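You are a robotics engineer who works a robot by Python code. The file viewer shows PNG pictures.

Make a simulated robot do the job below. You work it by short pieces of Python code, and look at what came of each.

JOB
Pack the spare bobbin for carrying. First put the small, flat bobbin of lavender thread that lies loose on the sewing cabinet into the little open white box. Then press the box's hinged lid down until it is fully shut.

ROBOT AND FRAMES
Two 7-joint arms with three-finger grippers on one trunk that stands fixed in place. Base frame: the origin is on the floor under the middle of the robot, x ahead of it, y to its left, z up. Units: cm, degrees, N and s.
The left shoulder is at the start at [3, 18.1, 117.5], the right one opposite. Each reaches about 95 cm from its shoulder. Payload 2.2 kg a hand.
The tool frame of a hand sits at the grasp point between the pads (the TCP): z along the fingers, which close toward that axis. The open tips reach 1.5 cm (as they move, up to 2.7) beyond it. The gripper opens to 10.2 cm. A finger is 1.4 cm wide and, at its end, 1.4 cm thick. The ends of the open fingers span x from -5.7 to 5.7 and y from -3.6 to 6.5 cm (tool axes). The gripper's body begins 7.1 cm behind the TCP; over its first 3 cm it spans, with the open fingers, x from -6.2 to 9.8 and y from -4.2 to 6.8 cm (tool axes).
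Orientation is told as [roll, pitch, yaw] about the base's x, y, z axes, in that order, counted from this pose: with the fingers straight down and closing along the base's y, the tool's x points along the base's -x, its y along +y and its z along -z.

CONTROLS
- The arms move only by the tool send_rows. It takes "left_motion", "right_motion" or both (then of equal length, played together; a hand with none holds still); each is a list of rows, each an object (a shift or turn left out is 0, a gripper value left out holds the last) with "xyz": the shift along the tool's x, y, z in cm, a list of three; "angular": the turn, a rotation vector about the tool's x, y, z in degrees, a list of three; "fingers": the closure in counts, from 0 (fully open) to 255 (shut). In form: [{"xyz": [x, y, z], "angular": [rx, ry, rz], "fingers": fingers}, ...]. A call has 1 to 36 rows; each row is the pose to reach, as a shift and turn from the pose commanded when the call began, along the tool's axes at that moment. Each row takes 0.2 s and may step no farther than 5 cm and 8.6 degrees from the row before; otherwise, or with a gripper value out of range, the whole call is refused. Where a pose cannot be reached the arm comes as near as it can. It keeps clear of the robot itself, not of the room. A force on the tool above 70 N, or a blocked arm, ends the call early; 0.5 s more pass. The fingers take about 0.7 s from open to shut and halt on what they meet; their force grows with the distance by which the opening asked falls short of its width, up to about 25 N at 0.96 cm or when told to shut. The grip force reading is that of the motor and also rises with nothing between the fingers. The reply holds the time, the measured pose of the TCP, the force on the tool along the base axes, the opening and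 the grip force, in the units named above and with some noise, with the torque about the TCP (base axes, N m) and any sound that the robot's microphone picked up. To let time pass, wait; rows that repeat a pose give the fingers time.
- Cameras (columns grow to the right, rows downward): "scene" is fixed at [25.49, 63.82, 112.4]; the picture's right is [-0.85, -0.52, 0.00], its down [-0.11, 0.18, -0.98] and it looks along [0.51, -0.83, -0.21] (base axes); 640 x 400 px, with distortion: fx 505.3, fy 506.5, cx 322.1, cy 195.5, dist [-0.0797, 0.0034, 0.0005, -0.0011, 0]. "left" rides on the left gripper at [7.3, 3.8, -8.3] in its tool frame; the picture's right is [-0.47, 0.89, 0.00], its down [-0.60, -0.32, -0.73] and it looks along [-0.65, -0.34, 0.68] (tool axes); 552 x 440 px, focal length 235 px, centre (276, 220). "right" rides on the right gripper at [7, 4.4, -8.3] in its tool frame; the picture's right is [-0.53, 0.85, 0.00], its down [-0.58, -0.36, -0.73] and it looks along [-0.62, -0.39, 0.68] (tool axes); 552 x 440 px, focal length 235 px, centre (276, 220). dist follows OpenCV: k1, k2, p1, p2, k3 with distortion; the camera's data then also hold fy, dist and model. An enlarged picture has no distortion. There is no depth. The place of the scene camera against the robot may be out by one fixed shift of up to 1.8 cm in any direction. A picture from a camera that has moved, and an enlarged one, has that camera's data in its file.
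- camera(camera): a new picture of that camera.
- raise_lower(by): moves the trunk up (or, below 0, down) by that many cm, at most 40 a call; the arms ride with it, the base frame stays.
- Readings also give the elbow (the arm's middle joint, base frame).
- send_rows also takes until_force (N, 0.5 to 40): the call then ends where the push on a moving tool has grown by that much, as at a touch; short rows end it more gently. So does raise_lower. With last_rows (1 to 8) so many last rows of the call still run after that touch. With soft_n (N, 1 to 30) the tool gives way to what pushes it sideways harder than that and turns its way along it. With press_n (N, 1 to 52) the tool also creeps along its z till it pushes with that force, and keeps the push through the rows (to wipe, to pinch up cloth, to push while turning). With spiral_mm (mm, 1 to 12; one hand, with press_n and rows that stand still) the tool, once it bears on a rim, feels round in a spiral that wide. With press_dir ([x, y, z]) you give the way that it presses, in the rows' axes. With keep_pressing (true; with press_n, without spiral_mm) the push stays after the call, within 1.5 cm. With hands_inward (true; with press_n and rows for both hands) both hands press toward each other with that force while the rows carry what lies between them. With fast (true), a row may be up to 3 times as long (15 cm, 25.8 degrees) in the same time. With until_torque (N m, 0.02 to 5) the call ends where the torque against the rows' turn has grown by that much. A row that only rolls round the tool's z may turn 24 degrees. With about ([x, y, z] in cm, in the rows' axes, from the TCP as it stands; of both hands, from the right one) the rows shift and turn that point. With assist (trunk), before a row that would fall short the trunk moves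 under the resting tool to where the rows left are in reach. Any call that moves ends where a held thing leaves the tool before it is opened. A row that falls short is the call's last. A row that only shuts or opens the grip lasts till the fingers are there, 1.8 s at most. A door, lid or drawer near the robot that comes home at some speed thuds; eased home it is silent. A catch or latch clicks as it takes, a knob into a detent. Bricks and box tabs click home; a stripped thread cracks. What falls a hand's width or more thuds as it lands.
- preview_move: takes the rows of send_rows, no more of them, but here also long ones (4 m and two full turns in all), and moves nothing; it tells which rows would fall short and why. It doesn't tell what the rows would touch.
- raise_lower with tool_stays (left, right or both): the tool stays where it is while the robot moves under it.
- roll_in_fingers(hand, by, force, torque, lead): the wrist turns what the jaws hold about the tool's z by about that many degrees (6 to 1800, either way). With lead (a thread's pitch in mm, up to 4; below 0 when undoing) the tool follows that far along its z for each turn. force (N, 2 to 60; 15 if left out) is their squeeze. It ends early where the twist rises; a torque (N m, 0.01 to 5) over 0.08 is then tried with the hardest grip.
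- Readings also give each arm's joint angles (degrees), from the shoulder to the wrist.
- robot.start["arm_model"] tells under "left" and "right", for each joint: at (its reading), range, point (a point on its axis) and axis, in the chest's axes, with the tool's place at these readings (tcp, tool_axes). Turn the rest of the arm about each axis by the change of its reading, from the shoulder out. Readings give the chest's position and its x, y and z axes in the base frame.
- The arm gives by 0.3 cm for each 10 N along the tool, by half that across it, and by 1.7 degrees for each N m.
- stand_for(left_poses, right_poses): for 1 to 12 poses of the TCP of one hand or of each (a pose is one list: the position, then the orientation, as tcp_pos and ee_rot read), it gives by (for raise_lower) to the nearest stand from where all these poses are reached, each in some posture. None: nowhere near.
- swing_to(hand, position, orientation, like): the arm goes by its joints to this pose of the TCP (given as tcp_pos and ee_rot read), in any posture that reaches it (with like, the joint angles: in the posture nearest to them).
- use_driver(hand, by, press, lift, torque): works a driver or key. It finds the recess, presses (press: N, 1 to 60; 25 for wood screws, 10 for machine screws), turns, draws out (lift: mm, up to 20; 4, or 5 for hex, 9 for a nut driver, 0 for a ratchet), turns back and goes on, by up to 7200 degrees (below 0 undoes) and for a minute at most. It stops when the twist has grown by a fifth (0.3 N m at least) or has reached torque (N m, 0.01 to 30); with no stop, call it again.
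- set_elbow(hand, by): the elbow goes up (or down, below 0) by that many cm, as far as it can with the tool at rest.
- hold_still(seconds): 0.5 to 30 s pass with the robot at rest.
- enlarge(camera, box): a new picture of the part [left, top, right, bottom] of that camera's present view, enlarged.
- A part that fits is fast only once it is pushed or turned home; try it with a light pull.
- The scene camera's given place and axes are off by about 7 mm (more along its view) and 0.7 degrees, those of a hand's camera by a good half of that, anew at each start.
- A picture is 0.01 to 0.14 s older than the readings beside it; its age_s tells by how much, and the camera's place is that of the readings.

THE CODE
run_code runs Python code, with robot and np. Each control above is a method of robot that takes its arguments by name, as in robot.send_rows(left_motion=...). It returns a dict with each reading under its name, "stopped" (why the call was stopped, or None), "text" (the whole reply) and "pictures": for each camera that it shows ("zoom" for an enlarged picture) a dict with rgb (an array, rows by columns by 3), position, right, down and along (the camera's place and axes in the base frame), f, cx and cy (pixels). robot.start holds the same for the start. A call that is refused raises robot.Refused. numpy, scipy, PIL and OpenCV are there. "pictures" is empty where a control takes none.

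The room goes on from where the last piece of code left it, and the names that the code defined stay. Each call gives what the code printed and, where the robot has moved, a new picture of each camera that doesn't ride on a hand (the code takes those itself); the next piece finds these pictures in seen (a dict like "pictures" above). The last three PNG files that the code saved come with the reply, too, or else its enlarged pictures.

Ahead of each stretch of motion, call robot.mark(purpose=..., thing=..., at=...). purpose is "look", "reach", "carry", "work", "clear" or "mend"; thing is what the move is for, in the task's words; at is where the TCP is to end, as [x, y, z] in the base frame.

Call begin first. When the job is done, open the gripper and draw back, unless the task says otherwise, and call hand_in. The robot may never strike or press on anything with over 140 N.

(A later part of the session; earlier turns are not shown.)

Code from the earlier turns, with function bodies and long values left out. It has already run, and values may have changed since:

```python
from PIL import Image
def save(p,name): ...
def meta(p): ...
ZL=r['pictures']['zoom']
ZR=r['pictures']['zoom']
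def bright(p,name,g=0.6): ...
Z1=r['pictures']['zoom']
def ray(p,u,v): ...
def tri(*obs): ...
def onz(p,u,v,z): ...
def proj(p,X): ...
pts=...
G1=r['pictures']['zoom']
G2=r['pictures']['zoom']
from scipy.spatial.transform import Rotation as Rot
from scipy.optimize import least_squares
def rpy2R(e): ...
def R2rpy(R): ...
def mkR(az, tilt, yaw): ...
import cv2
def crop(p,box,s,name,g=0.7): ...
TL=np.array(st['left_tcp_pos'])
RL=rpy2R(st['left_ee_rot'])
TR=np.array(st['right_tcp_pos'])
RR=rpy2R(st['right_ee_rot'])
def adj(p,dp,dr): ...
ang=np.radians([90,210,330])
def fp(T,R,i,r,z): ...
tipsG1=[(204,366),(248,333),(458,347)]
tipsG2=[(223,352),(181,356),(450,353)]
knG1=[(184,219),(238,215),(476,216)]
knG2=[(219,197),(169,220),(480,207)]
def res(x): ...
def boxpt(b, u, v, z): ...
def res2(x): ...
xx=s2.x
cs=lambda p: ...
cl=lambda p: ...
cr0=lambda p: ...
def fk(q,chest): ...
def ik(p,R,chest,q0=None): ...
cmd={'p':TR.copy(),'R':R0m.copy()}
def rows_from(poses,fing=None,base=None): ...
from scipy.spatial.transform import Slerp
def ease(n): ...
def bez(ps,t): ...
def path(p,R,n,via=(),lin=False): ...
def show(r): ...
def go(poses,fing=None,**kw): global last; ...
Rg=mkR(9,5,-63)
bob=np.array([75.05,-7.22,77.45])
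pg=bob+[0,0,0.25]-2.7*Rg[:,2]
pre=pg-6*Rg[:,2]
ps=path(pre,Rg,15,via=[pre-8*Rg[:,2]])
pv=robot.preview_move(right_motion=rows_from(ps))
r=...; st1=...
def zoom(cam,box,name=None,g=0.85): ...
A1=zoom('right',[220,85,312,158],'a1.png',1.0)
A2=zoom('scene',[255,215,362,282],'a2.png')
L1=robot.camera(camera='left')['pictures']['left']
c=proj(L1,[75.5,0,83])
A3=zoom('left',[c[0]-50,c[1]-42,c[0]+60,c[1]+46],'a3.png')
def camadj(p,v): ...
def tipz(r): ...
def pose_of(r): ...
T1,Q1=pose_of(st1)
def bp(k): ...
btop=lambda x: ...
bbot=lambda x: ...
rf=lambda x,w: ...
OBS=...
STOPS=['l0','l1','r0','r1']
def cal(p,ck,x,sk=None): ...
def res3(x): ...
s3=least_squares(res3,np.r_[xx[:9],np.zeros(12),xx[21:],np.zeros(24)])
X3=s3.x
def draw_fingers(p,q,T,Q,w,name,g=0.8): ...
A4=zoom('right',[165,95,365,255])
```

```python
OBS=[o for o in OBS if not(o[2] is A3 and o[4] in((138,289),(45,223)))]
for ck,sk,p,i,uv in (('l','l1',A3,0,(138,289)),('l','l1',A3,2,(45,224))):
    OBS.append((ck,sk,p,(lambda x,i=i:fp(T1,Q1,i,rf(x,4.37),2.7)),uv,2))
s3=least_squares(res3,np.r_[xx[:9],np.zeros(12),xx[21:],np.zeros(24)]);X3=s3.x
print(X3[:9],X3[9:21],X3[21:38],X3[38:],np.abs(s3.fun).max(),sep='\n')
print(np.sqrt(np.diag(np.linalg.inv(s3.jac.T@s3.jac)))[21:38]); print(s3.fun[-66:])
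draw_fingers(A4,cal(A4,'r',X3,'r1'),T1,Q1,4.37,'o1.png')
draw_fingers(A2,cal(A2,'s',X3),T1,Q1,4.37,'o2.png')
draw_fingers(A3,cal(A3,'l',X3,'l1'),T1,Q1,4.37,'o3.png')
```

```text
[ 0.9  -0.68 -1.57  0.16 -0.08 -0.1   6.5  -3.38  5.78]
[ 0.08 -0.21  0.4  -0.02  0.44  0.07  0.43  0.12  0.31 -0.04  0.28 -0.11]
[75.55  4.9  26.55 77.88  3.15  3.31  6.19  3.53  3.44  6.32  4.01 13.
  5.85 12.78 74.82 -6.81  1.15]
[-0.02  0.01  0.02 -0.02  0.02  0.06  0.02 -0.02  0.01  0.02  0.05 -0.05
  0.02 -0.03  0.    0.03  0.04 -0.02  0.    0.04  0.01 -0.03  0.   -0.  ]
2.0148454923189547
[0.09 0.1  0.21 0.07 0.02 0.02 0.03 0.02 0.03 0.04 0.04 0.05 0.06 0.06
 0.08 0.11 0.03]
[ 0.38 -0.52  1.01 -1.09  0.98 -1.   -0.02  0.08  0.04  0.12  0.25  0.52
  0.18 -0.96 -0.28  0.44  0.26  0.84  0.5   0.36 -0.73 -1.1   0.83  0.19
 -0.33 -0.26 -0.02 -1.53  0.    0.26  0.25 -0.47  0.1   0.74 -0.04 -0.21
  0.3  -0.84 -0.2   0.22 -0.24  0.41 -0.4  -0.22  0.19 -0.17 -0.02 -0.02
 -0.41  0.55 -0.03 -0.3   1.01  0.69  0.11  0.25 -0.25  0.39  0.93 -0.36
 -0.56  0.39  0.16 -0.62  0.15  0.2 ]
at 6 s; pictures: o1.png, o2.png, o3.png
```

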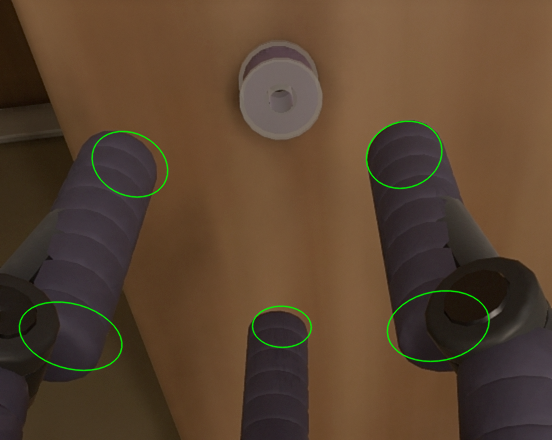

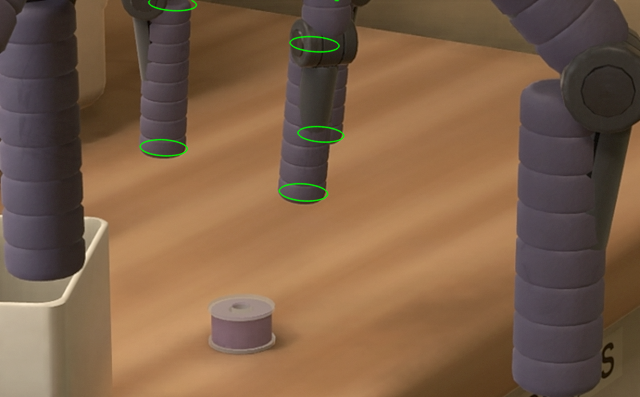

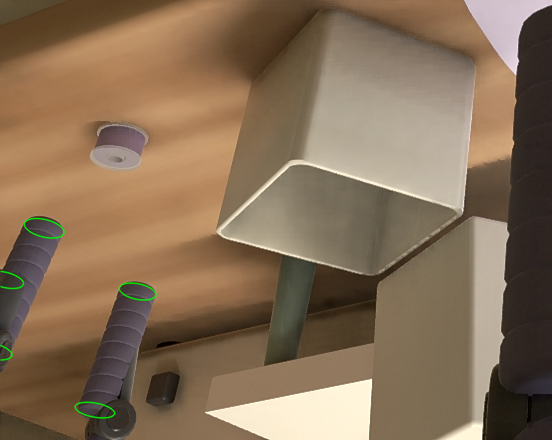

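```python
for i,uv in ((2,(119,163)),(0,(405,155)),(1,(278,332))):
    OBS.append(('r','r1',A4,(lambda x,i=i:fp(T1,Q1,i,rf(x,4.37),2.6)),uv,3))
s3=least_squares(res3,X3);X3=s3.x;print(X3[21:38],s3.fun[-6:])
bob=np.array([X3[35],X3[36],X3[24]])
off=cmd['p']-T1;print(off)
pg=bob+[0.03,0,0.33]-2.7*Q1[:,2]
robot.mark(purpose='reach',thing='bobbin of lavender thread',at=[float(v) for v in pg])
ps=path(pg+off,Rg,12,via=[pg+off-2*Rg[:,2]])
r=go(ps,fing=[158]*12,until_force=6);st2=r;print('aim',pg)
B1=zoom('right',[195,125,335,237],'b1.png')
B2=zoom('scene',[255,230,340,283],'b2.png')
B3=zoom('left',[140,255,214,314],'b3.png')
```

```text
[75.62  4.86 26.53 77.84  3.16  3.31  6.19  3.53  3.44  6.33  4.01 13.01
  5.85 12.79 74.89 -6.86  1.15] [ 0.82  0.25 -0.4  -0.32  0.19 -0.72]
[ 0.23 -0.06  0.1 ]
stopped None t 9.2
t: 9.2
right_tcp_pos: [74.92, -6.92, 81.14]
right_ee_rot: [4.7, -1.6, -63.3]
right_contact_force: [0.3, -0.2, 0.3]
right_torque: [-0.02, 0.05, -0.01]
right_gripper_width: 3.68
right_grasp_force: 0.1
right_joint angles: [-8.1, 75.8, -2.3, 41.3, -22.1, 64.3, 79.9]
right_elbow: [40.07, -15.43, 113.19]
right joints allow a turn about the tool's z of: [90.0, -250.0]
trunk travel left (down, up): [-13.9, 40.1]
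chest position: [0.45, 0.1, 105.18]
cmd [74.91 -6.95 80.95] [  4.76  -1.54 -63.06]
aim [74.68 -6.9  80.86]
at 9 s; pictures: scene, b1.png, b2.png, b3.png
```

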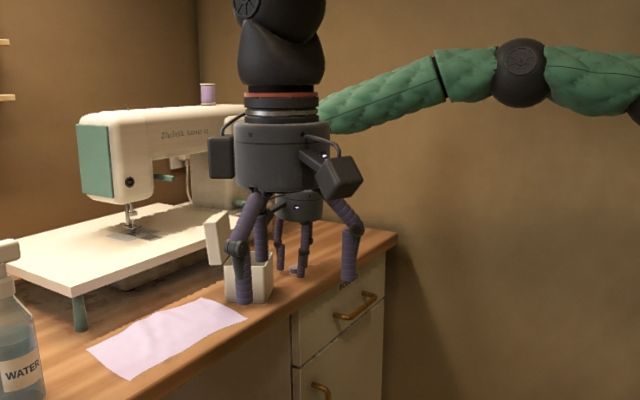

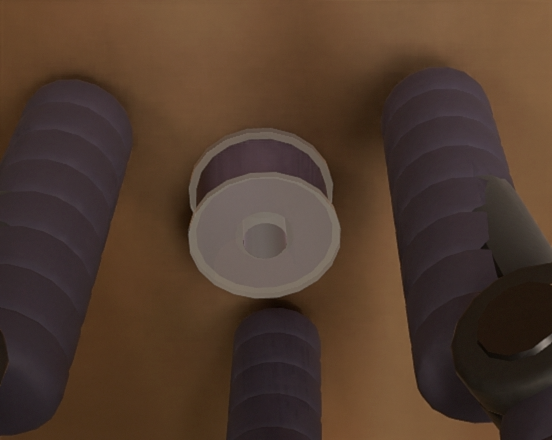

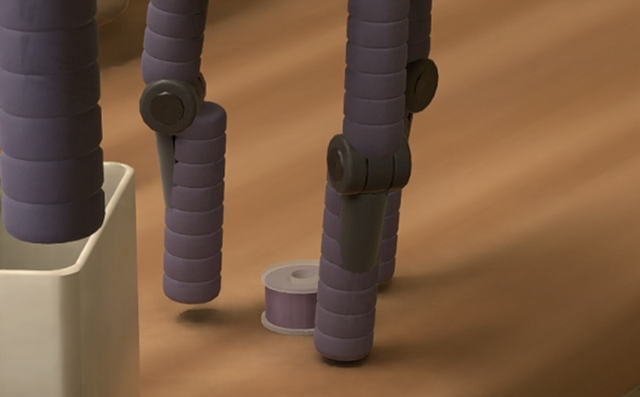

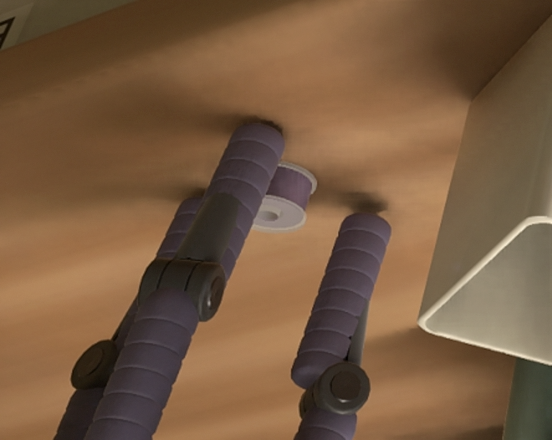

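```python
p=cmd['p']+[-0.2,0.0,-0.22]
ps=path(p,Rg,2,lin=True)+[(p,Rg)]*3
r=go(ps,fing=[170,183,196,208,221]);st3=r
B1=zoom('right',[195,125,335,237],'b1.png')
B2=zoom('scene',[255,230,340,283],'b2.png')
B3=zoom('left',[140,255,214,314],'b3.png')
```

```text
stopped None t 10.8
t: 10.8
right_tcp_pos: [74.6, -6.9, 80.89]
right_ee_rot: [4.8, -1.4, -63.2]
right_contact_force: [-2.5, 0.7, 1.9]
right_mean force: [-1.07, 0.54, 2.11]
right_torque: [0.06, 0.07, 0.01]
right_gripper_width: 1.78
right_grasp_force: 15.6
right_joint angles: [-8.0, 75.2, -1.9, 42.2, -21.9, 63.7, 80.0]
right_elbow: [39.67, -15.52, 112.99]
right joints allow a turn about the tool's z of: [90.0, -250.0]
trunk travel left (down, up): [-13.9, 40.1]
chest position: [0.41, 0.1, 105.18]
cmd [74.71 -6.95 80.73] [  4.76  -1.54 -63.06]
at 11 s; pictures: scene, b1.png, b2.png, b3.png
```

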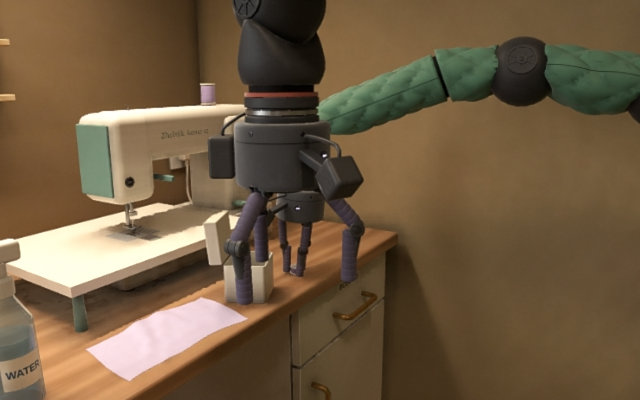

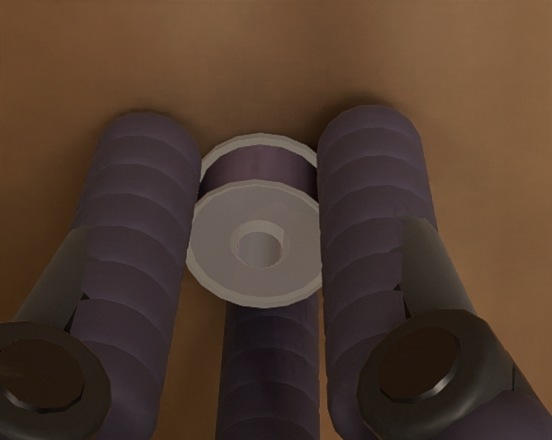

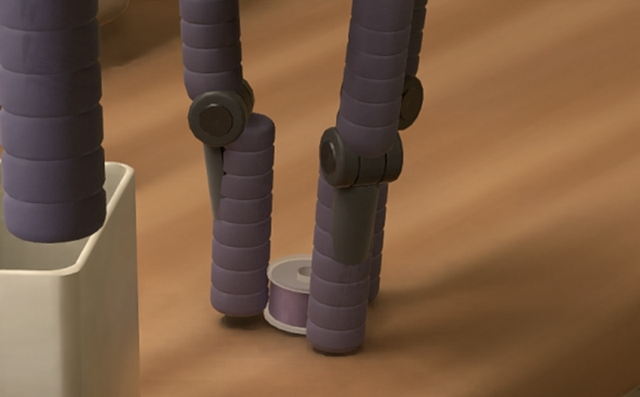

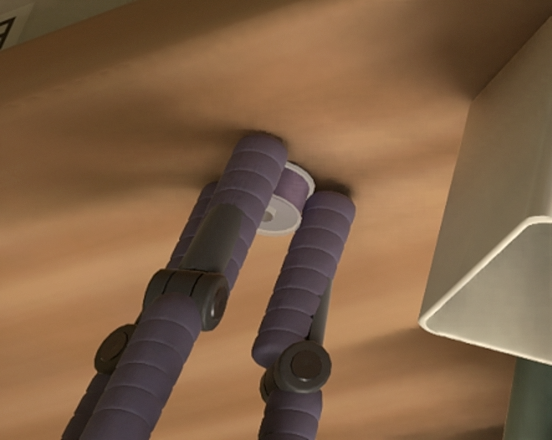

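```python
def cyl(a,b,r,n=8,m=16,r2=None):
    a=np.array(a,float);b=np.array(b,float);d=(b-a)/np.linalg.norm(b-a);e=np.cross(d,[0.3,0.5,0.81]);e/=np.linalg.norm(e);f=np.cross(d,e)
    r2=r if r2 is None else r2
    return np.array([a+(b-a)*t+(r+(r2-r)*t)*(np.cos(s)*e+np.sin(s)*f) for t in np.linspace(0,1,n) for s in np.arange(m)*2*np.pi/m])
def grid(x,y,z,n=9): return np.array(np.meshgrid(np.linspace(*x,n),np.linspace(*y,n),np.linspace(*z,4))).reshape(3,-1).T
def grip_pts(w):
    r=0.79+w/2;tz=tipz(r);out={'fing':[],'kn':[],'prox':[]};Z=np.array([0,0,1.])
    for a in ang:
        e=np.array([np.cos(a),np.sin(a),0]);t=np.array([-np.sin(a),np.cos(a),0]);k=(r+0.75)*e+(tz-4.83)*Z
        out['fing']+=[cyl(r*e+tz*Z,r*e+(tz-4.7)*Z,0.7,24),cyl((r+0.4)*e+(tz-2.3)*Z,(r+0.65)*e+(tz-4.2)*Z,0.4,8,12,0.5)]
        out['kn'].append(cyl(k-0.9*t,k+0.9*t,0.73,7));out['prox'].append(cyl(k,3.09*e-7.49*Z,0.78,12))
    out={k:np.vstack(v) for k,v in out.items()}
    out['body']=np.vstack([cyl([0,0,-7.1],[0,0,-14],4.3,8,40),cyl([0,0,-7.1],[0,0,-7.2],3,2,30)])
    out['bump']=grid((-6.2,-3),(-3,3),(-7.5,-12))
    out['cam']=grid((4.2,9.8),(1.8,7.0),(-7.1,-12))
    return out
BX=dict(c=np.array([X3[21],X3[22],X3[24]]),az=X3[23])
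def Bm(): return Rot.from_euler('z',BX['az'],degrees=True).as_matrix()
def toB(X): return (np.array(X)-BX['c'])@Bm()
def frB(U): return BX['c']+np.array(U)@Bm().T
def sdbox(P,h,rr=0):
    q=np.abs(P)-(np.array(h)-rr);return np.linalg.norm(np.maximum(q,0),axis=1)+np.minimum(q.max(1),0)-rr
def sd_walls(U):
    d2=np.abs(sdbox(U[:,:2],[3.195,3.345],0.33))-0.075;dz=U[:,2]-6.19
    return np.where(dz>0,np.hypot(np.maximum(d2,0),dz),d2)
HG=np.array([3.40,6.24])
def sd_lid(U,th=95):
    a=np.radians(th);l=np.array([-np.cos(a),np.sin(a)]);n=np.array([np.sin(a),np.cos(a)]);D=U[:,[0,2]]-HG
    return sdbox(np.c_[D@l-3.42,U[:,1],D@n-0.98],[3.45,3.6,0.98],0.15)
def clear(p,R,G,th=95):
    return {k:(round(float(sd_walls(toB(p+v@R.T)).min()),2),round(float(sd_lid(toB(p+v@R.T),th).min()),2)) for k,v in G.items()}
SH=np.array([3.06,-18.07,105.32])
def reach(p,R): return np.linalg.norm(p-22.85*R[:,2]-SH)
Go=grip_pts(2.4);Ga=np.vstack(list(Go.values()))
print('limit',reach(np.array([75.7,4.6,82.3]),mkR(20,8.7,57)),'now',reach(cmd['p'],cmd['R']))
from scipy.optimize import minimize
def pose_in(u,v,h,az,tilt,yaw):
    R=mkR(az,tilt,yaw);return frB([u,v,h])-2.68*R[:,2],R
for yaw in (-93.5,-78.5,-63.5,-48.5,-33.5):
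    for h in (2.6,2.2,1.8,1.2):
        def f(x):
            p,R=pose_in(x[0],x[1],h,x[2]*10,x[3],yaw);U=toB(p+Ga@R.T)
            return -min(sd_walls(U).min(),sd_lid(U).min()-0.2)+max(0,reach(p,R)-71.4)
        b=min((minimize(f,[u0,0,2,12.5],method='Nelder-Mead',options=dict(maxfev=250,initial_simplex=np.array([u0,0,2,12.5])+np.vstack([np.zeros(4),0.2*np.eye(4)]))) for u0 in (0.1,0.4)),key=lambda s:s.fun)
        print(yaw,h,round(-b.fun,2),b.x)
```

```text
limit 72.64422864471442 now 70.5389235286992
-93.5 2.6 -0.0 [ 0.74  0.07  1.92 12.28]
-93.5 2.2 -0.07 [ 0.   -0.51  3.19 13.16]
-93.5 1.8 -0.02 [-1.4  -3.71  4.77 14.42]
-93.5 1.2 151.46 [-537.41   98.98    1.54  275.51]
-78.5 2.6 0.03 [ 0.45 -0.93  2.24 12.96]
-78.5 2.2 -0.02 [ 0.11 -0.74  2.93 13.44]
-78.5 1.8 0.24 [ 0.47 -3.81  4.4  18.75]
-78.5 1.2 -0.07 [ 0.34  1.1   1.42 12.16]
-63.5 2.6 0.24 [ 0.25  0.31  2.73 11.25]
-63.5 2.2 0.12 [ 0.32 -0.29  1.51 11.45]
-63.5 1.8 -0.04 [ 0.36  0.35  2.96 11.58]
-63.5 1.2 -0.04 [ 0.13  0.03  2.04 12.45]
-48.5 2.6 0.02 [ 0.3  -0.03  2.03 12.52]
-48.5 2.2 -0.0 [ 0.3  -0.34  1.97 12.93]
-48.5 1.8 -0.04 [ 0.28  0.1   2.01 12.6 ]
-48.5 1.2 -0.06 [ 0.13 -0.01  2.08 12.64]
-33.5 2.6 -0.03 [ 0.6  -0.08  1.98 12.59]
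-33.5 2.2 -0.03 [ 0.6  -0.08  1.98 12.59]
-33.5 1.8 -0.06 [ 0.32  0.01  2.11 12.59]
-33.5 1.2 -0.06 [ 0.43  0.19  1.93 12.45]
at 11 s; pictures: none, as the robot has not moved
```

```python
for u,h in ((0.1,2.8),(0.2,2.8),(0.2,2.6),(0.3,2.6),(0.1,3.0)):
    p,R=pose_in(u,0,h,24,12,-63.5);print(u,h,round(reach(p,R),2),clear(p,R,Go))
Gh=grip_pts(1.9)
pin,Rb=pose_in(0.18,0,2.75,24,12,-63.5)
pov,_=pose_in(-0.25,0,7.6,24,12,-63.5)
p0=cmd['p']
ps=path(pov,Rb,18,via=[p0+[-0.6,0,7],p0+[-1.2,0,11],pov+[-0.8,-2.5,3.0],pov+[-0.3,0,2.0]])
mc=[min(min(v) for v in clear(p,R,Gh).values()) for p,R in ps];print(mc,[round(reach(*q),1) for q in ps])
pv=robot.preview_move(right_motion=rows_from(ps+[(pin,Rb)]));print(pv['text'])
if min(mc)>1.0 and 'every row' in pv['text']:
    robot.mark(purpose='carry',thing='bobbin of lavender thread into the white box',at=[float(v) for v in pin])
    r=go(ps);st4=r
    R2=robot.camera(camera='right')['pictures']['right'];bright(R2,'r2.png',0.8)
    C2=zoom('scene',[195,205,320,285],'c2.png')
    C3=zoom('left',[178,255,278,335],'c3.png')
```

```text
0.1 2.8 70.93 {'fing': (0.39, 1.07), 'kn': (0.21, 1.05), 'prox': (0.84, 1.02), 'body': (5.74, 1.75), 'bump': (6.2, 3.11), 'cam': (6.57, 0.97)}
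0.2 2.8 71.03 {'fing': (0.29, 0.97), 'kn': (0.28, 0.95), 'prox': (0.86, 0.92), 'body': (5.72, 1.65), 'bump': (6.18, 3.01), 'cam': (6.57, 0.95)}
0.2 2.6 71.03 {'fing': (0.29, 0.98), 'kn': (0.13, 0.93), 'prox': (0.67, 0.9), 'body': (5.53, 1.62), 'bump': (5.98, 2.98), 'cam': (6.37, 0.85)}
0.3 2.6 71.13 {'fing': (0.19, 0.88), 'kn': (0.2, 0.83), 'prox': (0.71, 0.8), 'body': (5.51, 1.53), 'bump': (5.96, 2.88), 'cam': (6.37, 0.82)}
0.1 3.0 70.93 {'fing': (0.39, 1.06), 'kn': (0.39, 1.06), 'prox': (1.04, 1.04), 'body': (5.94, 1.79), 'bump': (6.4, 3.14), 'cam': (6.77, 1.1)}
[3.56, 3.7, 3.93, 4.26, 4.98, 4.96, 4.44, 3.94, 3.65, 3.61, 3.36, 2.89, 2.3, 1.9, 1.65, 1.52, 1.45, 1.43] [np.float64(70.5), np.float64(70.4), np.float64(70.2), np.float64(69.9), np.float64(69.7), np.float64(69.6), np.float64(69.6), np.float64(69.6), np.float64(69.8), np.float64(70.1), np.float64(70.4), np.float64(70.7), np.float64(70.8), np.float64(70.9), np.float64(70.9), np.float64(70.8), np.float64(70.8), np.float64(70.8)]
every row is in reach
stopped None t 14.7
t: 14.7
right_tcp_pos: [74.85, 4.51, 88.08]
right_ee_rot: [11.8, -0.4, -63.6]
right_contact_force: [0.0, -0.6, 0.6]
right_torque: [0.01, 0.0, -0.02]
right_gripper_width: 1.78
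right_grasp_force: 15.5
right_joint angles: [-17.5, 73.4, -1.8, 40.4, -19.6, 62.9, 87.3]
right_elbow: [38.12, -10.41, 116.4]
right joints allow a turn about the tool's z of: [80.0, -260.0]
trunk travel left (down, up): [-13.9, 40.1]
chest position: [0.44, 0.13, 105.18]
cmd [74.89  4.52 88.06] [ 11.99  -0.52 -63.55]
at 15 s; pictures: scene, r2.png, c2.png, c3.png
```

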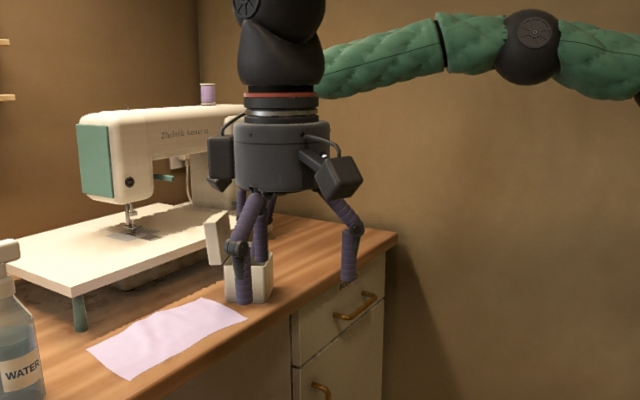

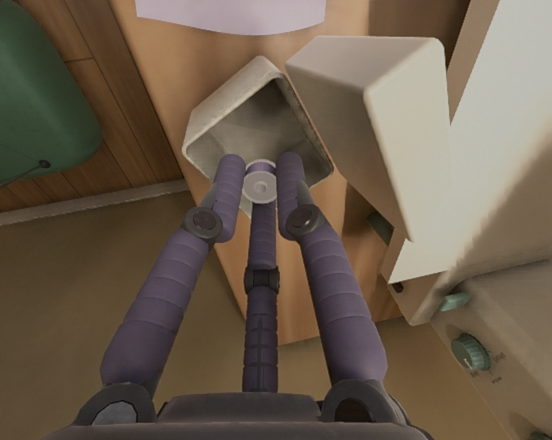

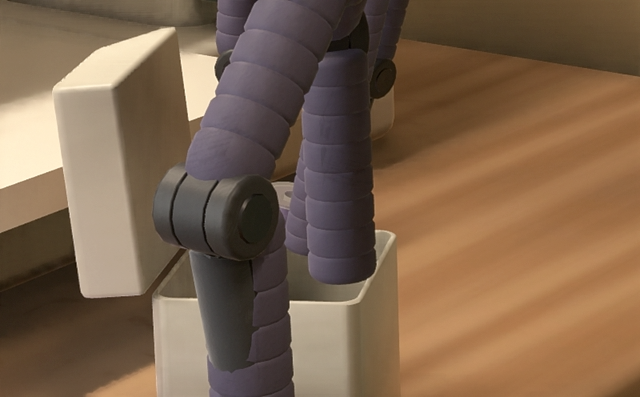

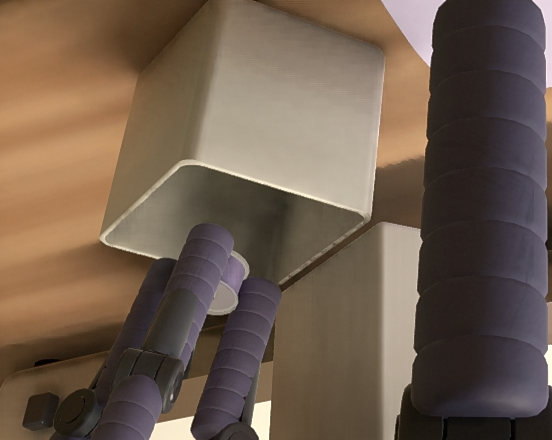

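```python
def rrect(hu,hv,rr,z):
    P=[]
    for k,(su,sv) in enumerate(((1,1),(-1,1),(-1,-1),(1,-1))):
        for a in np.radians(np.linspace(90*k,90*k+90,6)):P.append([su*(hu-rr)+rr*np.cos(a),sv*(hv-rr)+rr*np.sin(a),z])
    return np.array(P)
def lidpt(l,v,n,th):
    a=np.radians(th);q=HG+l*np.array([-np.cos(a),np.sin(a)])+n*np.array([np.sin(a),np.cos(a)]);return np.array([q[0],v,q[1]])
def overlay(p,ck,r,name,th=95,g=0.8,sk=None):
    q=cal(p,ck,X3,sk or ('l1' if ck=='l' else None));T,Q=pose_of(r)
    draw_fingers(p,q,T,Q,r['right_gripper_width'],name,g);im=np.array(Image.open(name))
    Ls=[rrect(3.27,3.42,0.4,6.19),rrect(3.27,3.42,0.4,0)]
    if th is not None:
        Ls+=[np.array([lidpt(l,v,n,th) for l,v in((0.05,3.55),(6.82,3.55),(6.82,-3.55),(0.05,-3.55))]) for n in(0,1.92)]
    for L in Ls: cv2.polylines(im,[np.round(proj(q,frB(L))*16).astype(np.int32)],True,(255,0,0),1,cv2.LINE_AA,4)
    Image.fromarray(im).save(name)
C1=zoom('right',[170,25,460,256])
overlay(C1,'r',st4,'o1.png');overlay(C3,'l',st4,'o3.png')
C4=zoom('right',[175,45,345,180],'c4.png',0.7)
```

```text
at 15 s; pictures: o1.png, o3.png, c4.png
```

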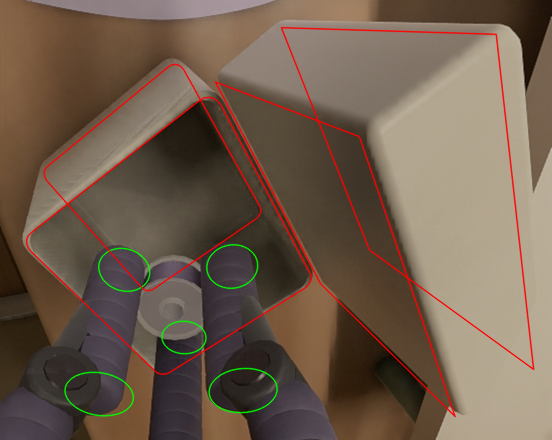

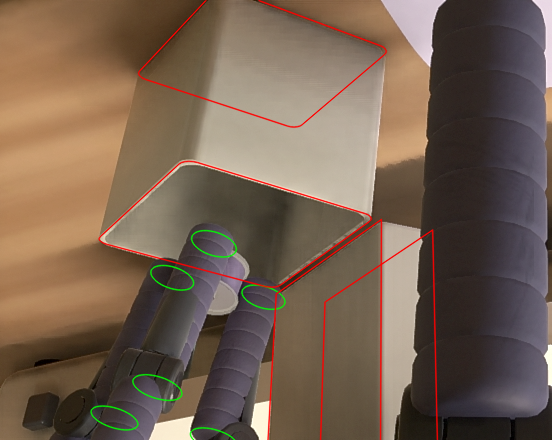

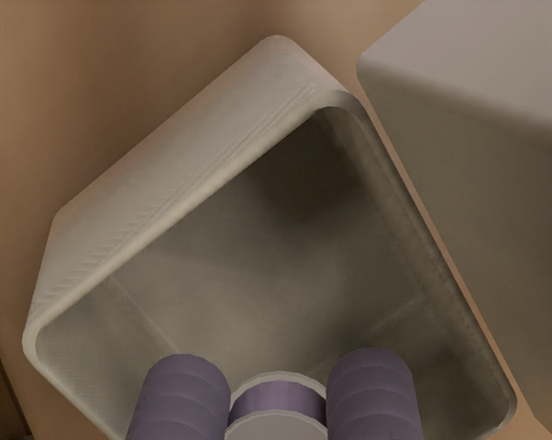

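```python
pin,Rb=pose_in(0.25,0.04,2.68,24,12,-63.5)
ps=path(pin,Rb,11)
r=go(ps,until_force=4);st5=r
D1=zoom('right',[140,90,400,297],'d1.png',0.7)
D3=zoom('left',[178,255,278,335],'d3.png')
```

```text
stopped None t 17.5
t: 17.5
right_tcp_pos: [75.35, 4.94, 83.32]
right_ee_rot: [11.8, -0.4, -63.6]
right_contact_force: [-0.2, -0.8, -0.5]
right_torque: [-0.02, -0.02, 0.01]
right_gripper_width: 1.78
right_grasp_force: 15.3
right_joint angles: [-16.4, 77.9, -1.0, 37.8, -20.0, 60.2, 87.1]
right_elbow: [38.98, -9.79, 113.28]
right joints allow a turn about the tool's z of: [80.0, -260.0]
trunk travel left (down, up): [-13.9, 40.1]
chest position: [0.44, 0.13, 105.18]
cmd [75.32  4.78 83.14] [ 11.99  -0.52 -63.55]
at 17 s; pictures: scene, d1.png, d3.png
```

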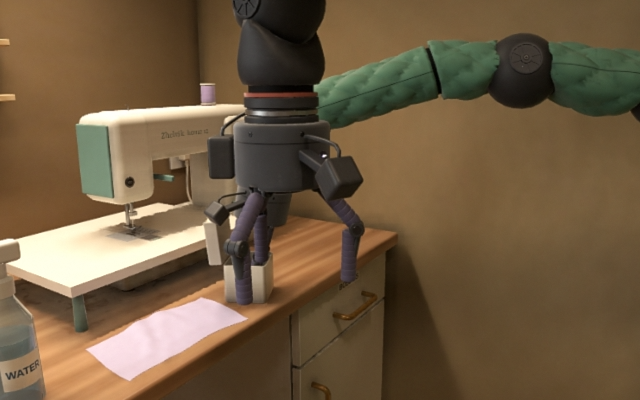

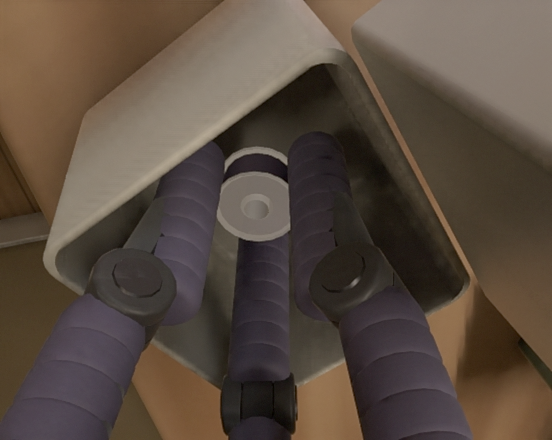

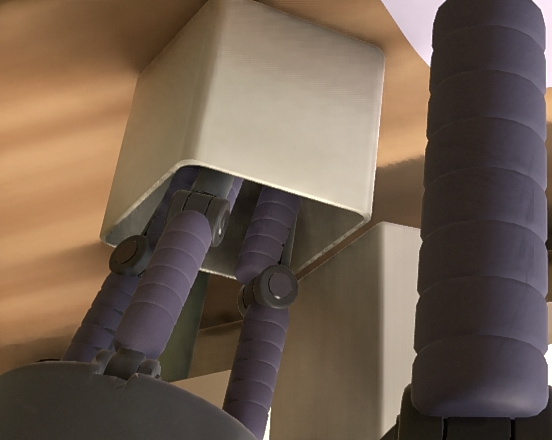

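```python
robot.mark(purpose='clear',thing='bobbin of lavender thread',at=[float(v) for v in pov])
r=go([(cmd['p'],cmd['R'])]*3,fing=[206,192,192]);st6=r
D1=zoom('right',[140,70,400,277],'d1.png',0.6)
D3=zoom('left',[178,255,278,335],'d3.png')
```

```text
stopped None t 18.6
t: 18.6
right_tcp_pos: [75.36, 4.96, 83.3]
right_ee_rot: [11.7, -0.4, -63.6]
right_contact_force: [0.0, -0.3, -0.4]
right_mean force: [-0.21, -0.06, 0.1]
right_torque: [0.0, -0.03, 0.0]
right_gripper_width: 2.36
right_grasp_force: 0.2
right_joint angles: [-16.4, 78.1, -1.1, 37.5, -20.0, 60.4, 87.1]
right_elbow: [38.68, -9.97, 113.07]
right joints allow a turn about the tool's z of: [80.0, -260.0]
trunk travel left (down, up): [-13.9, 40.1]
chest position: [0.44, 0.14, 105.18]
cmd [75.32  4.78 83.14] [ 11.99  -0.52 -63.55]
at 19 s; pictures: scene, d1.png, d3.png
```

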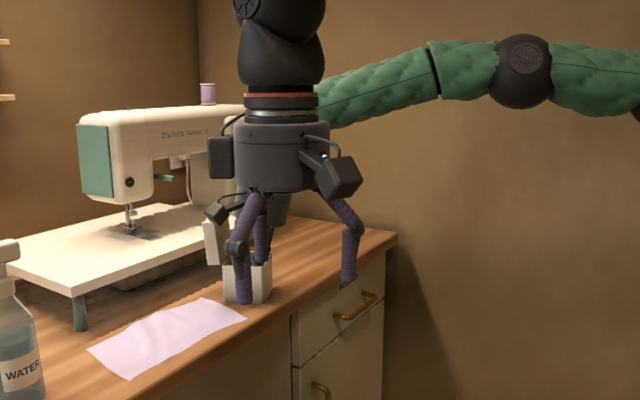

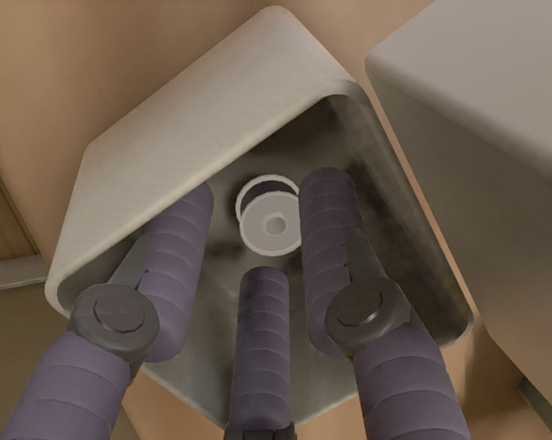

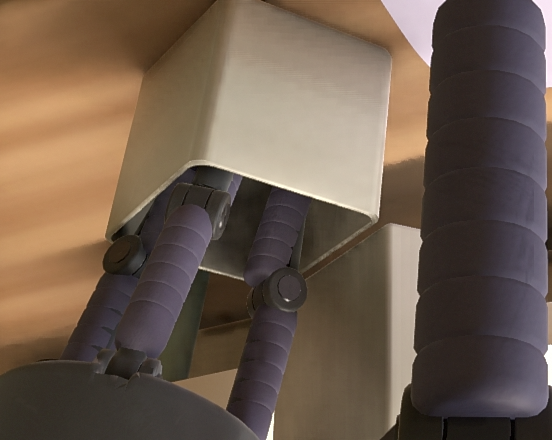

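```python
def track(a,b,uv,h=12,s=22):
    A=cv2.cvtColor(np.asarray(a['rgb']).astype(np.uint8),cv2.COLOR_RGB2GRAY);B=cv2.cvtColor(np.asarray(b['rgb']).astype(np.uint8),cv2.COLOR_RGB2GRAY);u,v=uv
    m=cv2.matchTemplate(B[v-h-s:v+h+s+1,u-h-s:u+h+s+1],A[v-h:v+h+1,u-h:u+h+1],cv2.TM_CCOEFF_NORMED);j,i=np.unravel_index(m.argmax(),m.shape);return (u+i-s,v+j-s),m.max()
for uv,z in (((186,162),84.03),((102,240),84.03),((368,218),84.03),((383,48),77.9),((141,72),77.9)):
    w,q=track(C3,D3,uv);print(uv,w,round(float(q),2),onz(cal(C3,'l',X3,'l1'),*w,z)-onz(cal(C3,'l',X3,'l1'),*uv,z))
print('static',track(C3,D3,(41,400)),track(C3,D3,(415,100)))
q=cal(D1,'r',X3);q0=cal(C1,'r',X3)
for a,b,z in (((24,240),(46,293),84.03),((313,280),(472,327),84.03),((172,58),(275,5),77.9)): print(toB(onz(q0,*a,z)),toB(onz(q,*b,z)))
D2=zoom('scene',[195,205,320,285],'d2.png')
for uv in ((110,90),(85,292),(160,295),(390,236)):print(uv,track(C2,D2,uv))
print('lid corner in',toB(tri((cal(C1,'r',X3),368,122),(cal(C2,'s',X3),112,86),(cal(ZR,'r',X3,'r0'),494,254))[0]))
print('lid corner out',toB(tri((cal(C1,'r',X3),520,24),(cal(C2,'s',X3),52,88),(cal(ZR,'r',X3,'r0'),509,272))[0]))
print('lid low out',toB(tri((cal(C1,'r',X3),282,19),(cal(C2,'s',X3),80,298))[0]))
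print('lid low in',toB(tri((cal(C1,'r',X3),216,77),(cal(C2,'s',X3),143,295),(cal(ZR,'r',X3,'r0'),402,192))[0]))
```

```text
(186, 162) (np.int64(195), np.int64(162)) 0.82 [0.12 0.24 0.  ]
(102, 240) (np.int64(124), np.int64(225)) 0.7 [-0.52  1.36  0.  ]
(368, 218) (np.int64(375), np.int64(219)) 0.96 [0.16 0.16 0.  ]
(383, 48) (np.int64(390), np.int64(49)) 0.98 [0.17 0.18 0.  ]
(141, 72) (np.int64(147), np.int64(70)) 0.99 [-0.01  0.28  0.  ]
static ((np.int64(19), np.int64(378)), np.float32(0.547545)) ((np.int64(415), np.int64(100)), np.float32(0.8579234))
[-3.16  3.37  6.19] [-3.01  3.63  6.19]
[ 3.26 -3.33  6.19] [ 3.3  -3.11  6.19]
[3.12 3.55 0.06] [3.31 3.67 0.06]
(110, 90) ((np.int64(103), np.int64(104)), np.float32(0.6423937))
(85, 292) ((np.int64(77), np.int64(292)), np.float32(0.9978684))
(160, 295) ((np.int64(152), np.int64(295)), np.float32(0.9688254))
(390, 236) ((np.int64(412), np.int64(258)), np.float32(0.30569217))
lid corner in [ 4.08  3.57 12.95]
lid corner out [ 5.96  3.53 12.86]
lid low out [5.34 3.7  6.25]
lid low in [3.44 3.57 6.37]
at 19 s; pictures: d2.png
```

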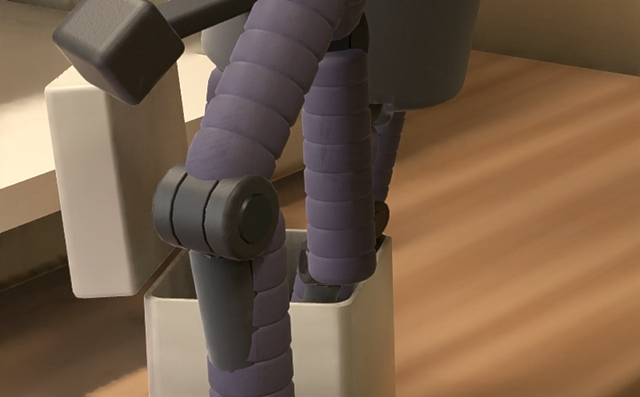

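```python
from scipy.interpolate import PchipInterpolator, CubicSpline
BX['c']=np.array([X3[21]+0.10,X3[22]+0.24,X3[24]]);BX['az']=26.0
Gs=grip_pts(0.2);TZ=tipz(0.89);print(TZ)
def pose_tip(u,v,h,tilt):
    R=mkR(26,tilt,-64);return frB([u,v,h])-TZ*R[:,2],R
def contact(th,tilt,s=0.9,gap=0):
    t=np.radians(tilt);z=np.array([np.sin(t),0,-np.cos(t)]);y=np.array([np.cos(t),0,np.sin(t)])
    if th>90-tilt: return lidpt(6.82,0,1.97,th)+(1.14+gap)*y+s*z
    return lidpt(6.82-s,0,1.97+gap,th)+1.14*y
u0=toB(cmd['p']+TZ*cmd['R'][:,2]);ue=contact(95,35,gap=0.6);print(u0,ue)
K=np.array([[*u0,12],[-0.3,-0.1,7.0,13],[0.5,0,11.2,19],[2.6,0,14.3,26],[5.6,0,15.1,32],[7.6,0,14.3,34.5],[*ue,35]])
sK=np.r_[0,np.cumsum(np.linalg.norm(np.diff(K[:,:3],axis=0),axis=1))];sp=CubicSpline(sK/sK[-1],K,bc_type='natural')
ps=[pose_tip(*sp(t)) for t in ease(21)]
print([min(min(v) for v in clear(p,R,Gs).values()) for p,R in ps]);print([min(min(v) for v in clear(p,R,Go).values()) for p,R in ps]);print([float(round(reach(*q),1)) for q in ps])
pv=robot.preview_move(right_motion=rows_from(ps));print(pv['text'])
if 'every row' in pv['text'] and min(min(min(v) for v in clear(p,R,Gs).values()) for p,R in ps)>0.5 and max(reach(*q) for q in ps)<71.8:
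    robot.mark(purpose='reach',thing="the box's hinged lid",at=[float(v) for v in ps[-1][0]])
    r=go(ps,fing=[215,235]+[255]*19);st7=r
    R3=robot.camera(camera='right')['pictures']['right']
    E1=zoom('right',[110,0,400,231]);overlay(E1,'r',r,'e1.png',g=0.6)
    E2=zoom('scene',[175,185,335,310],'e2.png')
    E3=zoom('left',[180,255,330,375],'e3.png')
```

```text
2.5001453467901467
[ 0.02 -0.13  2.86] [ 7.9   0.   13.12]
[0.71, 0.94, 1.32, 1.39, 1.49, 1.65, 2.03, 2.26, 2.12, 1.82, 1.36, 1.52, 1.82, 1.61, 1.46, 1.39, 1.17, 1.03, 0.85, 0.69, 0.65]
[0.19, 0.47, 0.55, 0.63, 0.71, 0.74, 1.16, 1.17, 1.03, 0.74, 0.55, 1.33, 1.7, 1.42, 0.99, 0.9, 0.6, 0.48, 0.31, 0.14, 0.11]
[71.1, 71.1, 71.0, 70.9, 70.8, 70.6, 70.3, 69.9, 69.4, 69.0, 68.7, 68.5, 68.6, 68.7, 69.1, 69.6, 69.9, 70.0, 70.0, 70.0, 70.0]
every row is in reach
stopped None t 23.1
t: 23.1
right_tcp_pos: [81.42, 7.95, 93.08]
right_ee_rot: [34.7, 0.2, -63.8]
right_contact_force: [0.3, -0.6, 0.2]
right_torque: [0.0, -0.02, 0.04]
right_gripper_width: 0.02
right_grasp_force: 24.8
right_joint angles: [-17.9, 68.7, 1.8, 42.4, -18.1, 39.6, 87.4]
right_elbow: [37.64, -10.97, 117.96]
right joints allow a turn about the tool's z of: [80.0, -260.0]
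trunk travel left (down, up): [-13.9, 40.1]
chest position: [0.44, 0.13, 105.18]
cmd [81.53  7.94 93.01] [ 35.   0. -64.]
at 23 s; pictures: scene, e1.png, e2.png, e3.png
```

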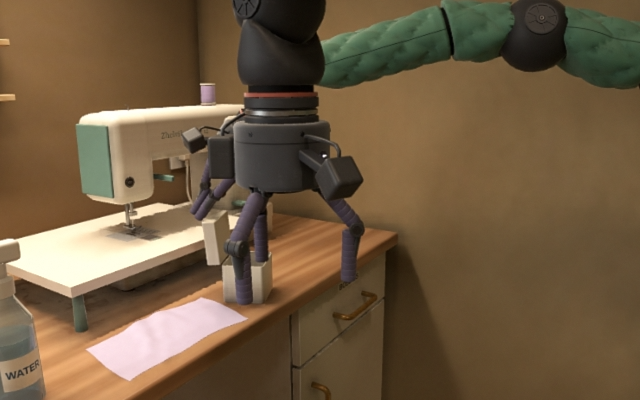

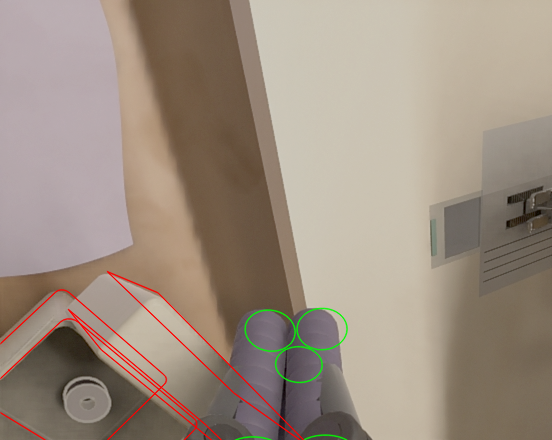

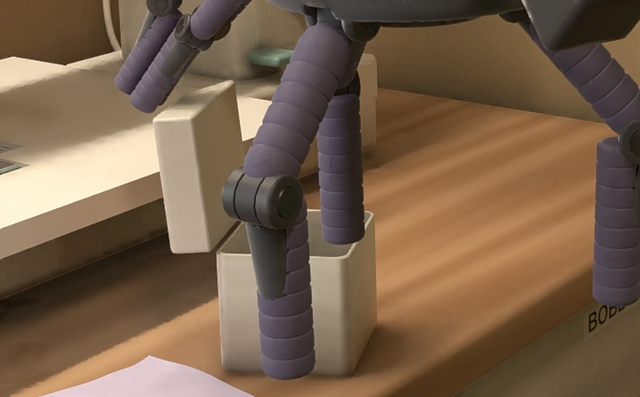

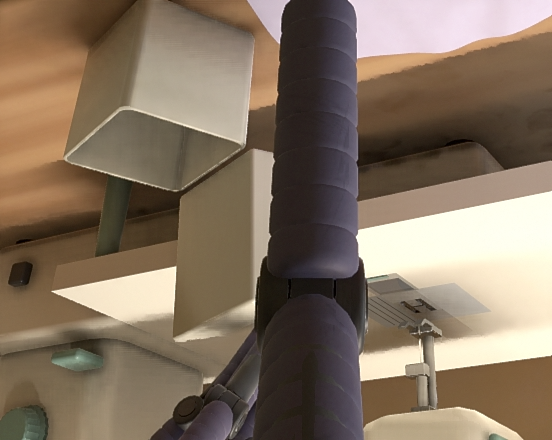

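```python
pend,_=pose_tip(*contact(0,12),12)
robot.mark(purpose='work',thing="the box's hinged lid",at=[float(v) for v in pend])
ps=[pose_tip(*contact(95,35,s,g),35) for s,g in((1.0,0.4),(1.1,0.1))]+[pose_tip(*contact(th,35,1.15),35) for th in (93,90,87,84,81,78,75)]
r=go(ps,until_force=6);st8=r
E1=zoom('right',[100,110,360,317]);overlay(E1,'r',r,'e1.png',th=75,g=0.6)
E2=zoom('scene',[175,185,335,310]);overlay(E2,'s',r,'e2.png',th=75)
E3=zoom('left',[180,255,330,375],'e3.png')
```

```text
stopped None t 25.4
t: 25.4
right_tcp_pos: [78.9, 6.73, 93.05]
right_ee_rot: [34.8, 0.2, -63.9]
right_contact_force: [0.2, -0.1, 0.0]
right_torque: [-0.01, 0.02, 0.0]
right_gripper_width: 0.02
right_grasp_force: 24.7
right_joint angles: [-17.6, 59.9, 6.6, 52.5, -20.6, 33.7, 90.3]
right_elbow: [36.06, -12.81, 121.65]
right joints allow a turn about the tool's z of: [80.0, -260.0]
trunk travel left (down, up): [-13.9, 40.1]
chest position: [0.42, 0.12, 105.18]
cmd [79.05  6.72 92.94] [ 35.   0. -64.]
at 25 s; pictures: scene, e1.png, e2.png, e3.png
```

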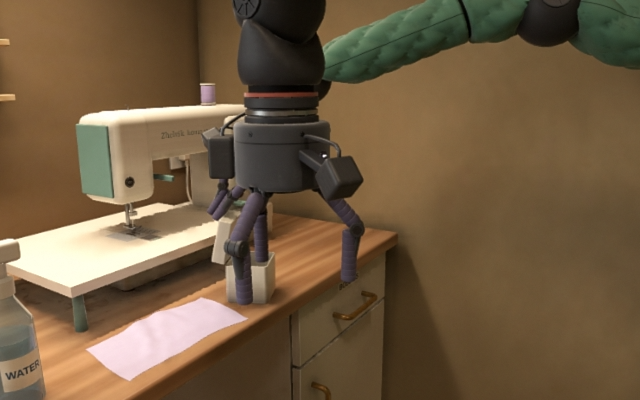

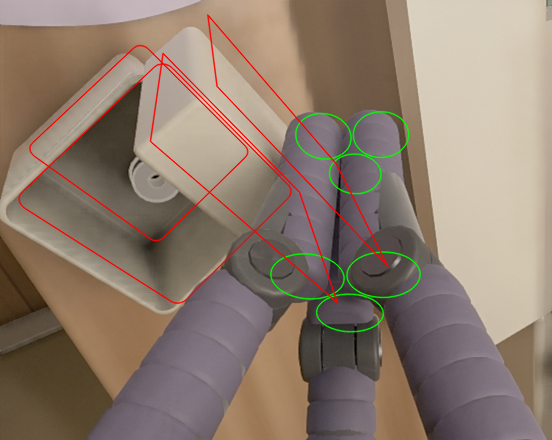

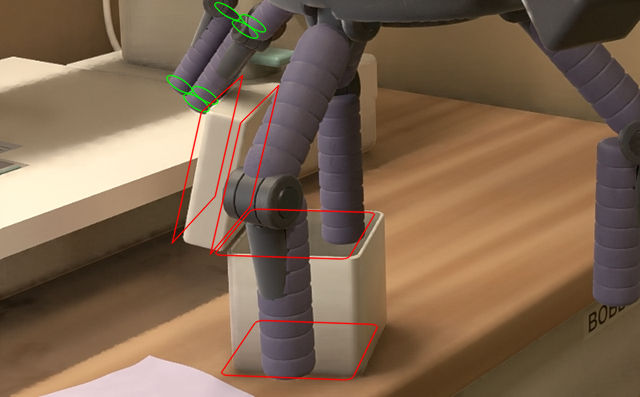

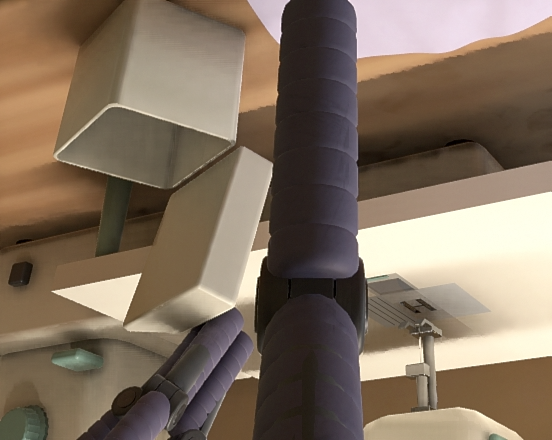

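```python
def model(k,th):
    hu,hv,H=3.16,3.33,6.19
    M={'fl':(-hu,hv,H),'fr':(-hu,-hv,H),'br':(hu,-hv,H),'bl':(hu,hv,H),'bfl':(-hu,hv,0.05),'bfr':(-hu,-hv,0.05),'bbl':(hu,hv,0.05)}
    if k in M:return np.array(M[k])
    return lidpt(6.78 if k[1]=='t' else 0.1,3.55 if k[2]=='l' else -3.55,1.93 if k[3]=='o' else 0.03,th)
def fitbox(obs,th0,pitch=True):
    def f(x):
        M=Rot.from_euler('ZY',[x[2],x[4]],degrees=True).as_matrix();r=[x[4]/(3 if pitch else 0.01),x[5]/0.1]
        for q,d in obs:
            for k,uv in d.items(): r+=list((proj(q,np.array([x[0],x[1],X3[24]+x[5]])+M@model(k,x[3]))-uv)/2)
        return r
    s=least_squares(f,[*BX['c'][:2],BX['az'],th0,0,0]);print('fit',s.x,'res',np.abs(s.fun).max());return s.x
fx=fitbox([(cal(E3,'l',X3,'l1'),dict(fl=(113,102),fr=(54,157),br=(168,189),bl=(236,141),bbl=(246,33),bfr=(82,39),Llli=(242,145),Ltli=(199,287),Ltri=(123,327),Ltlo=(236,305))),
 (cal(E1,'r',X3),dict(fl=(0,213),fr=(163,314),bbl=(124,53),Ltli=(135,150))),
 (cal(E2,'s',X3),dict(fr=(384,214),bfr=(386,330),bfl=(363,379),Ltlo=(201,112),Ltli=(238,122),Lllo=(183,243)))],78)
BX['c'][:2]=fx[:2];BX['az']=fx[2]
T,Q=pose_of(st8);print(toB(T+TZ*Q[:,2]),toB(cmd['p']+TZ*cmd['R'][:,2]),contact(fx[3],35,1.0))
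F1=zoom('scene',[195,190,275,240],'f1.png',0.7)
F3=zoom('left',[205,318,265,366],'f3.png',0.8)
```

```text
fit [75.14  4.96 25.99 79.   -0.79  0.03] res 3.343253179141726
[ 5.58 -0.05 13.16] [ 5.72 -0.13 13.05] [ 5.54  0.   13.15]
at 25 s; pictures: f1.png, f3.png
```

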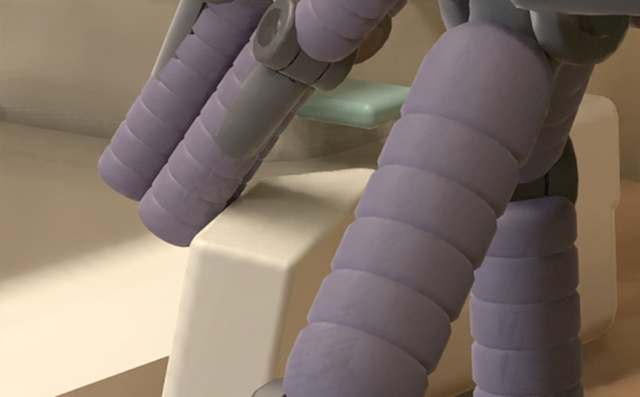

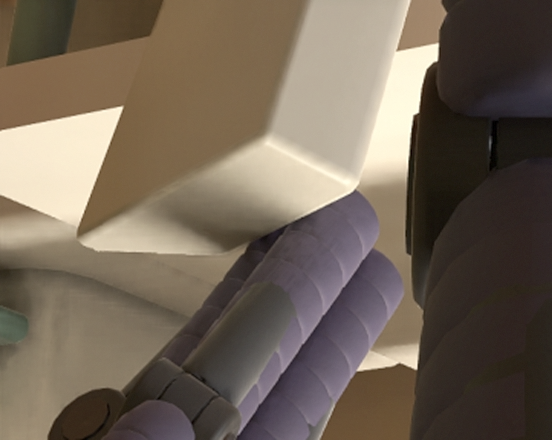

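```python
def tl(th): return float(np.interp(th,[0,15,45,79],[13,16,27,35]))
offB=np.array([0.1,-0.05,-0.1])
ths=np.linspace(77,40,11)
ps=[pose_tip(*(contact(th,tl(th),1.1)+offB),tl(th)) for th in ths]
print([float(round(reach(*q),1)) for q in ps])
r=go(ps,until_force=6);st9=r
E1=zoom('right',[130,70,390,277]);overlay(E1,'r',r,'e1.png',th=40,g=0.6)
E2=zoom('scene',[175,185,335,310]);overlay(E2,'s',r,'e2.png',th=40)
E3=zoom('left',[165,250,290,350]);overlay(E3,'l',r,'e3.png',th=40)
```

```text
[67.2, 67.0, 66.9, 66.8, 66.7, 66.6, 66.6, 66.6, 66.5, 66.6, 66.8]
stopped None t 28.0
t: 28.0
right_tcp_pos: [75.34, 5.22, 92.05]
right_ee_rot: [25.3, 0.1, -63.8]
right_contact_force: [-1.1, -0.2, 0.8]
right_torque: [0.02, 0.0, 0.02]
right_gripper_width: 0.02
right_grasp_force: 25.0
right_joint angles: [-17.8, 57.7, 6.9, 55.2, -21.2, 42.3, 91.0]
right_elbow: [35.62, -13.1, 122.8]
right joints allow a turn about the tool's z of: [80.0, -260.0]
trunk travel left (down, up): [-13.9, 40.1]
chest position: [0.43, 0.13, 105.18]
cmd [75.47  5.07 91.91] [ 25.17   0.   -64.  ]
at 28 s; pictures: scene, e1.png, e2.png, e3.png
```

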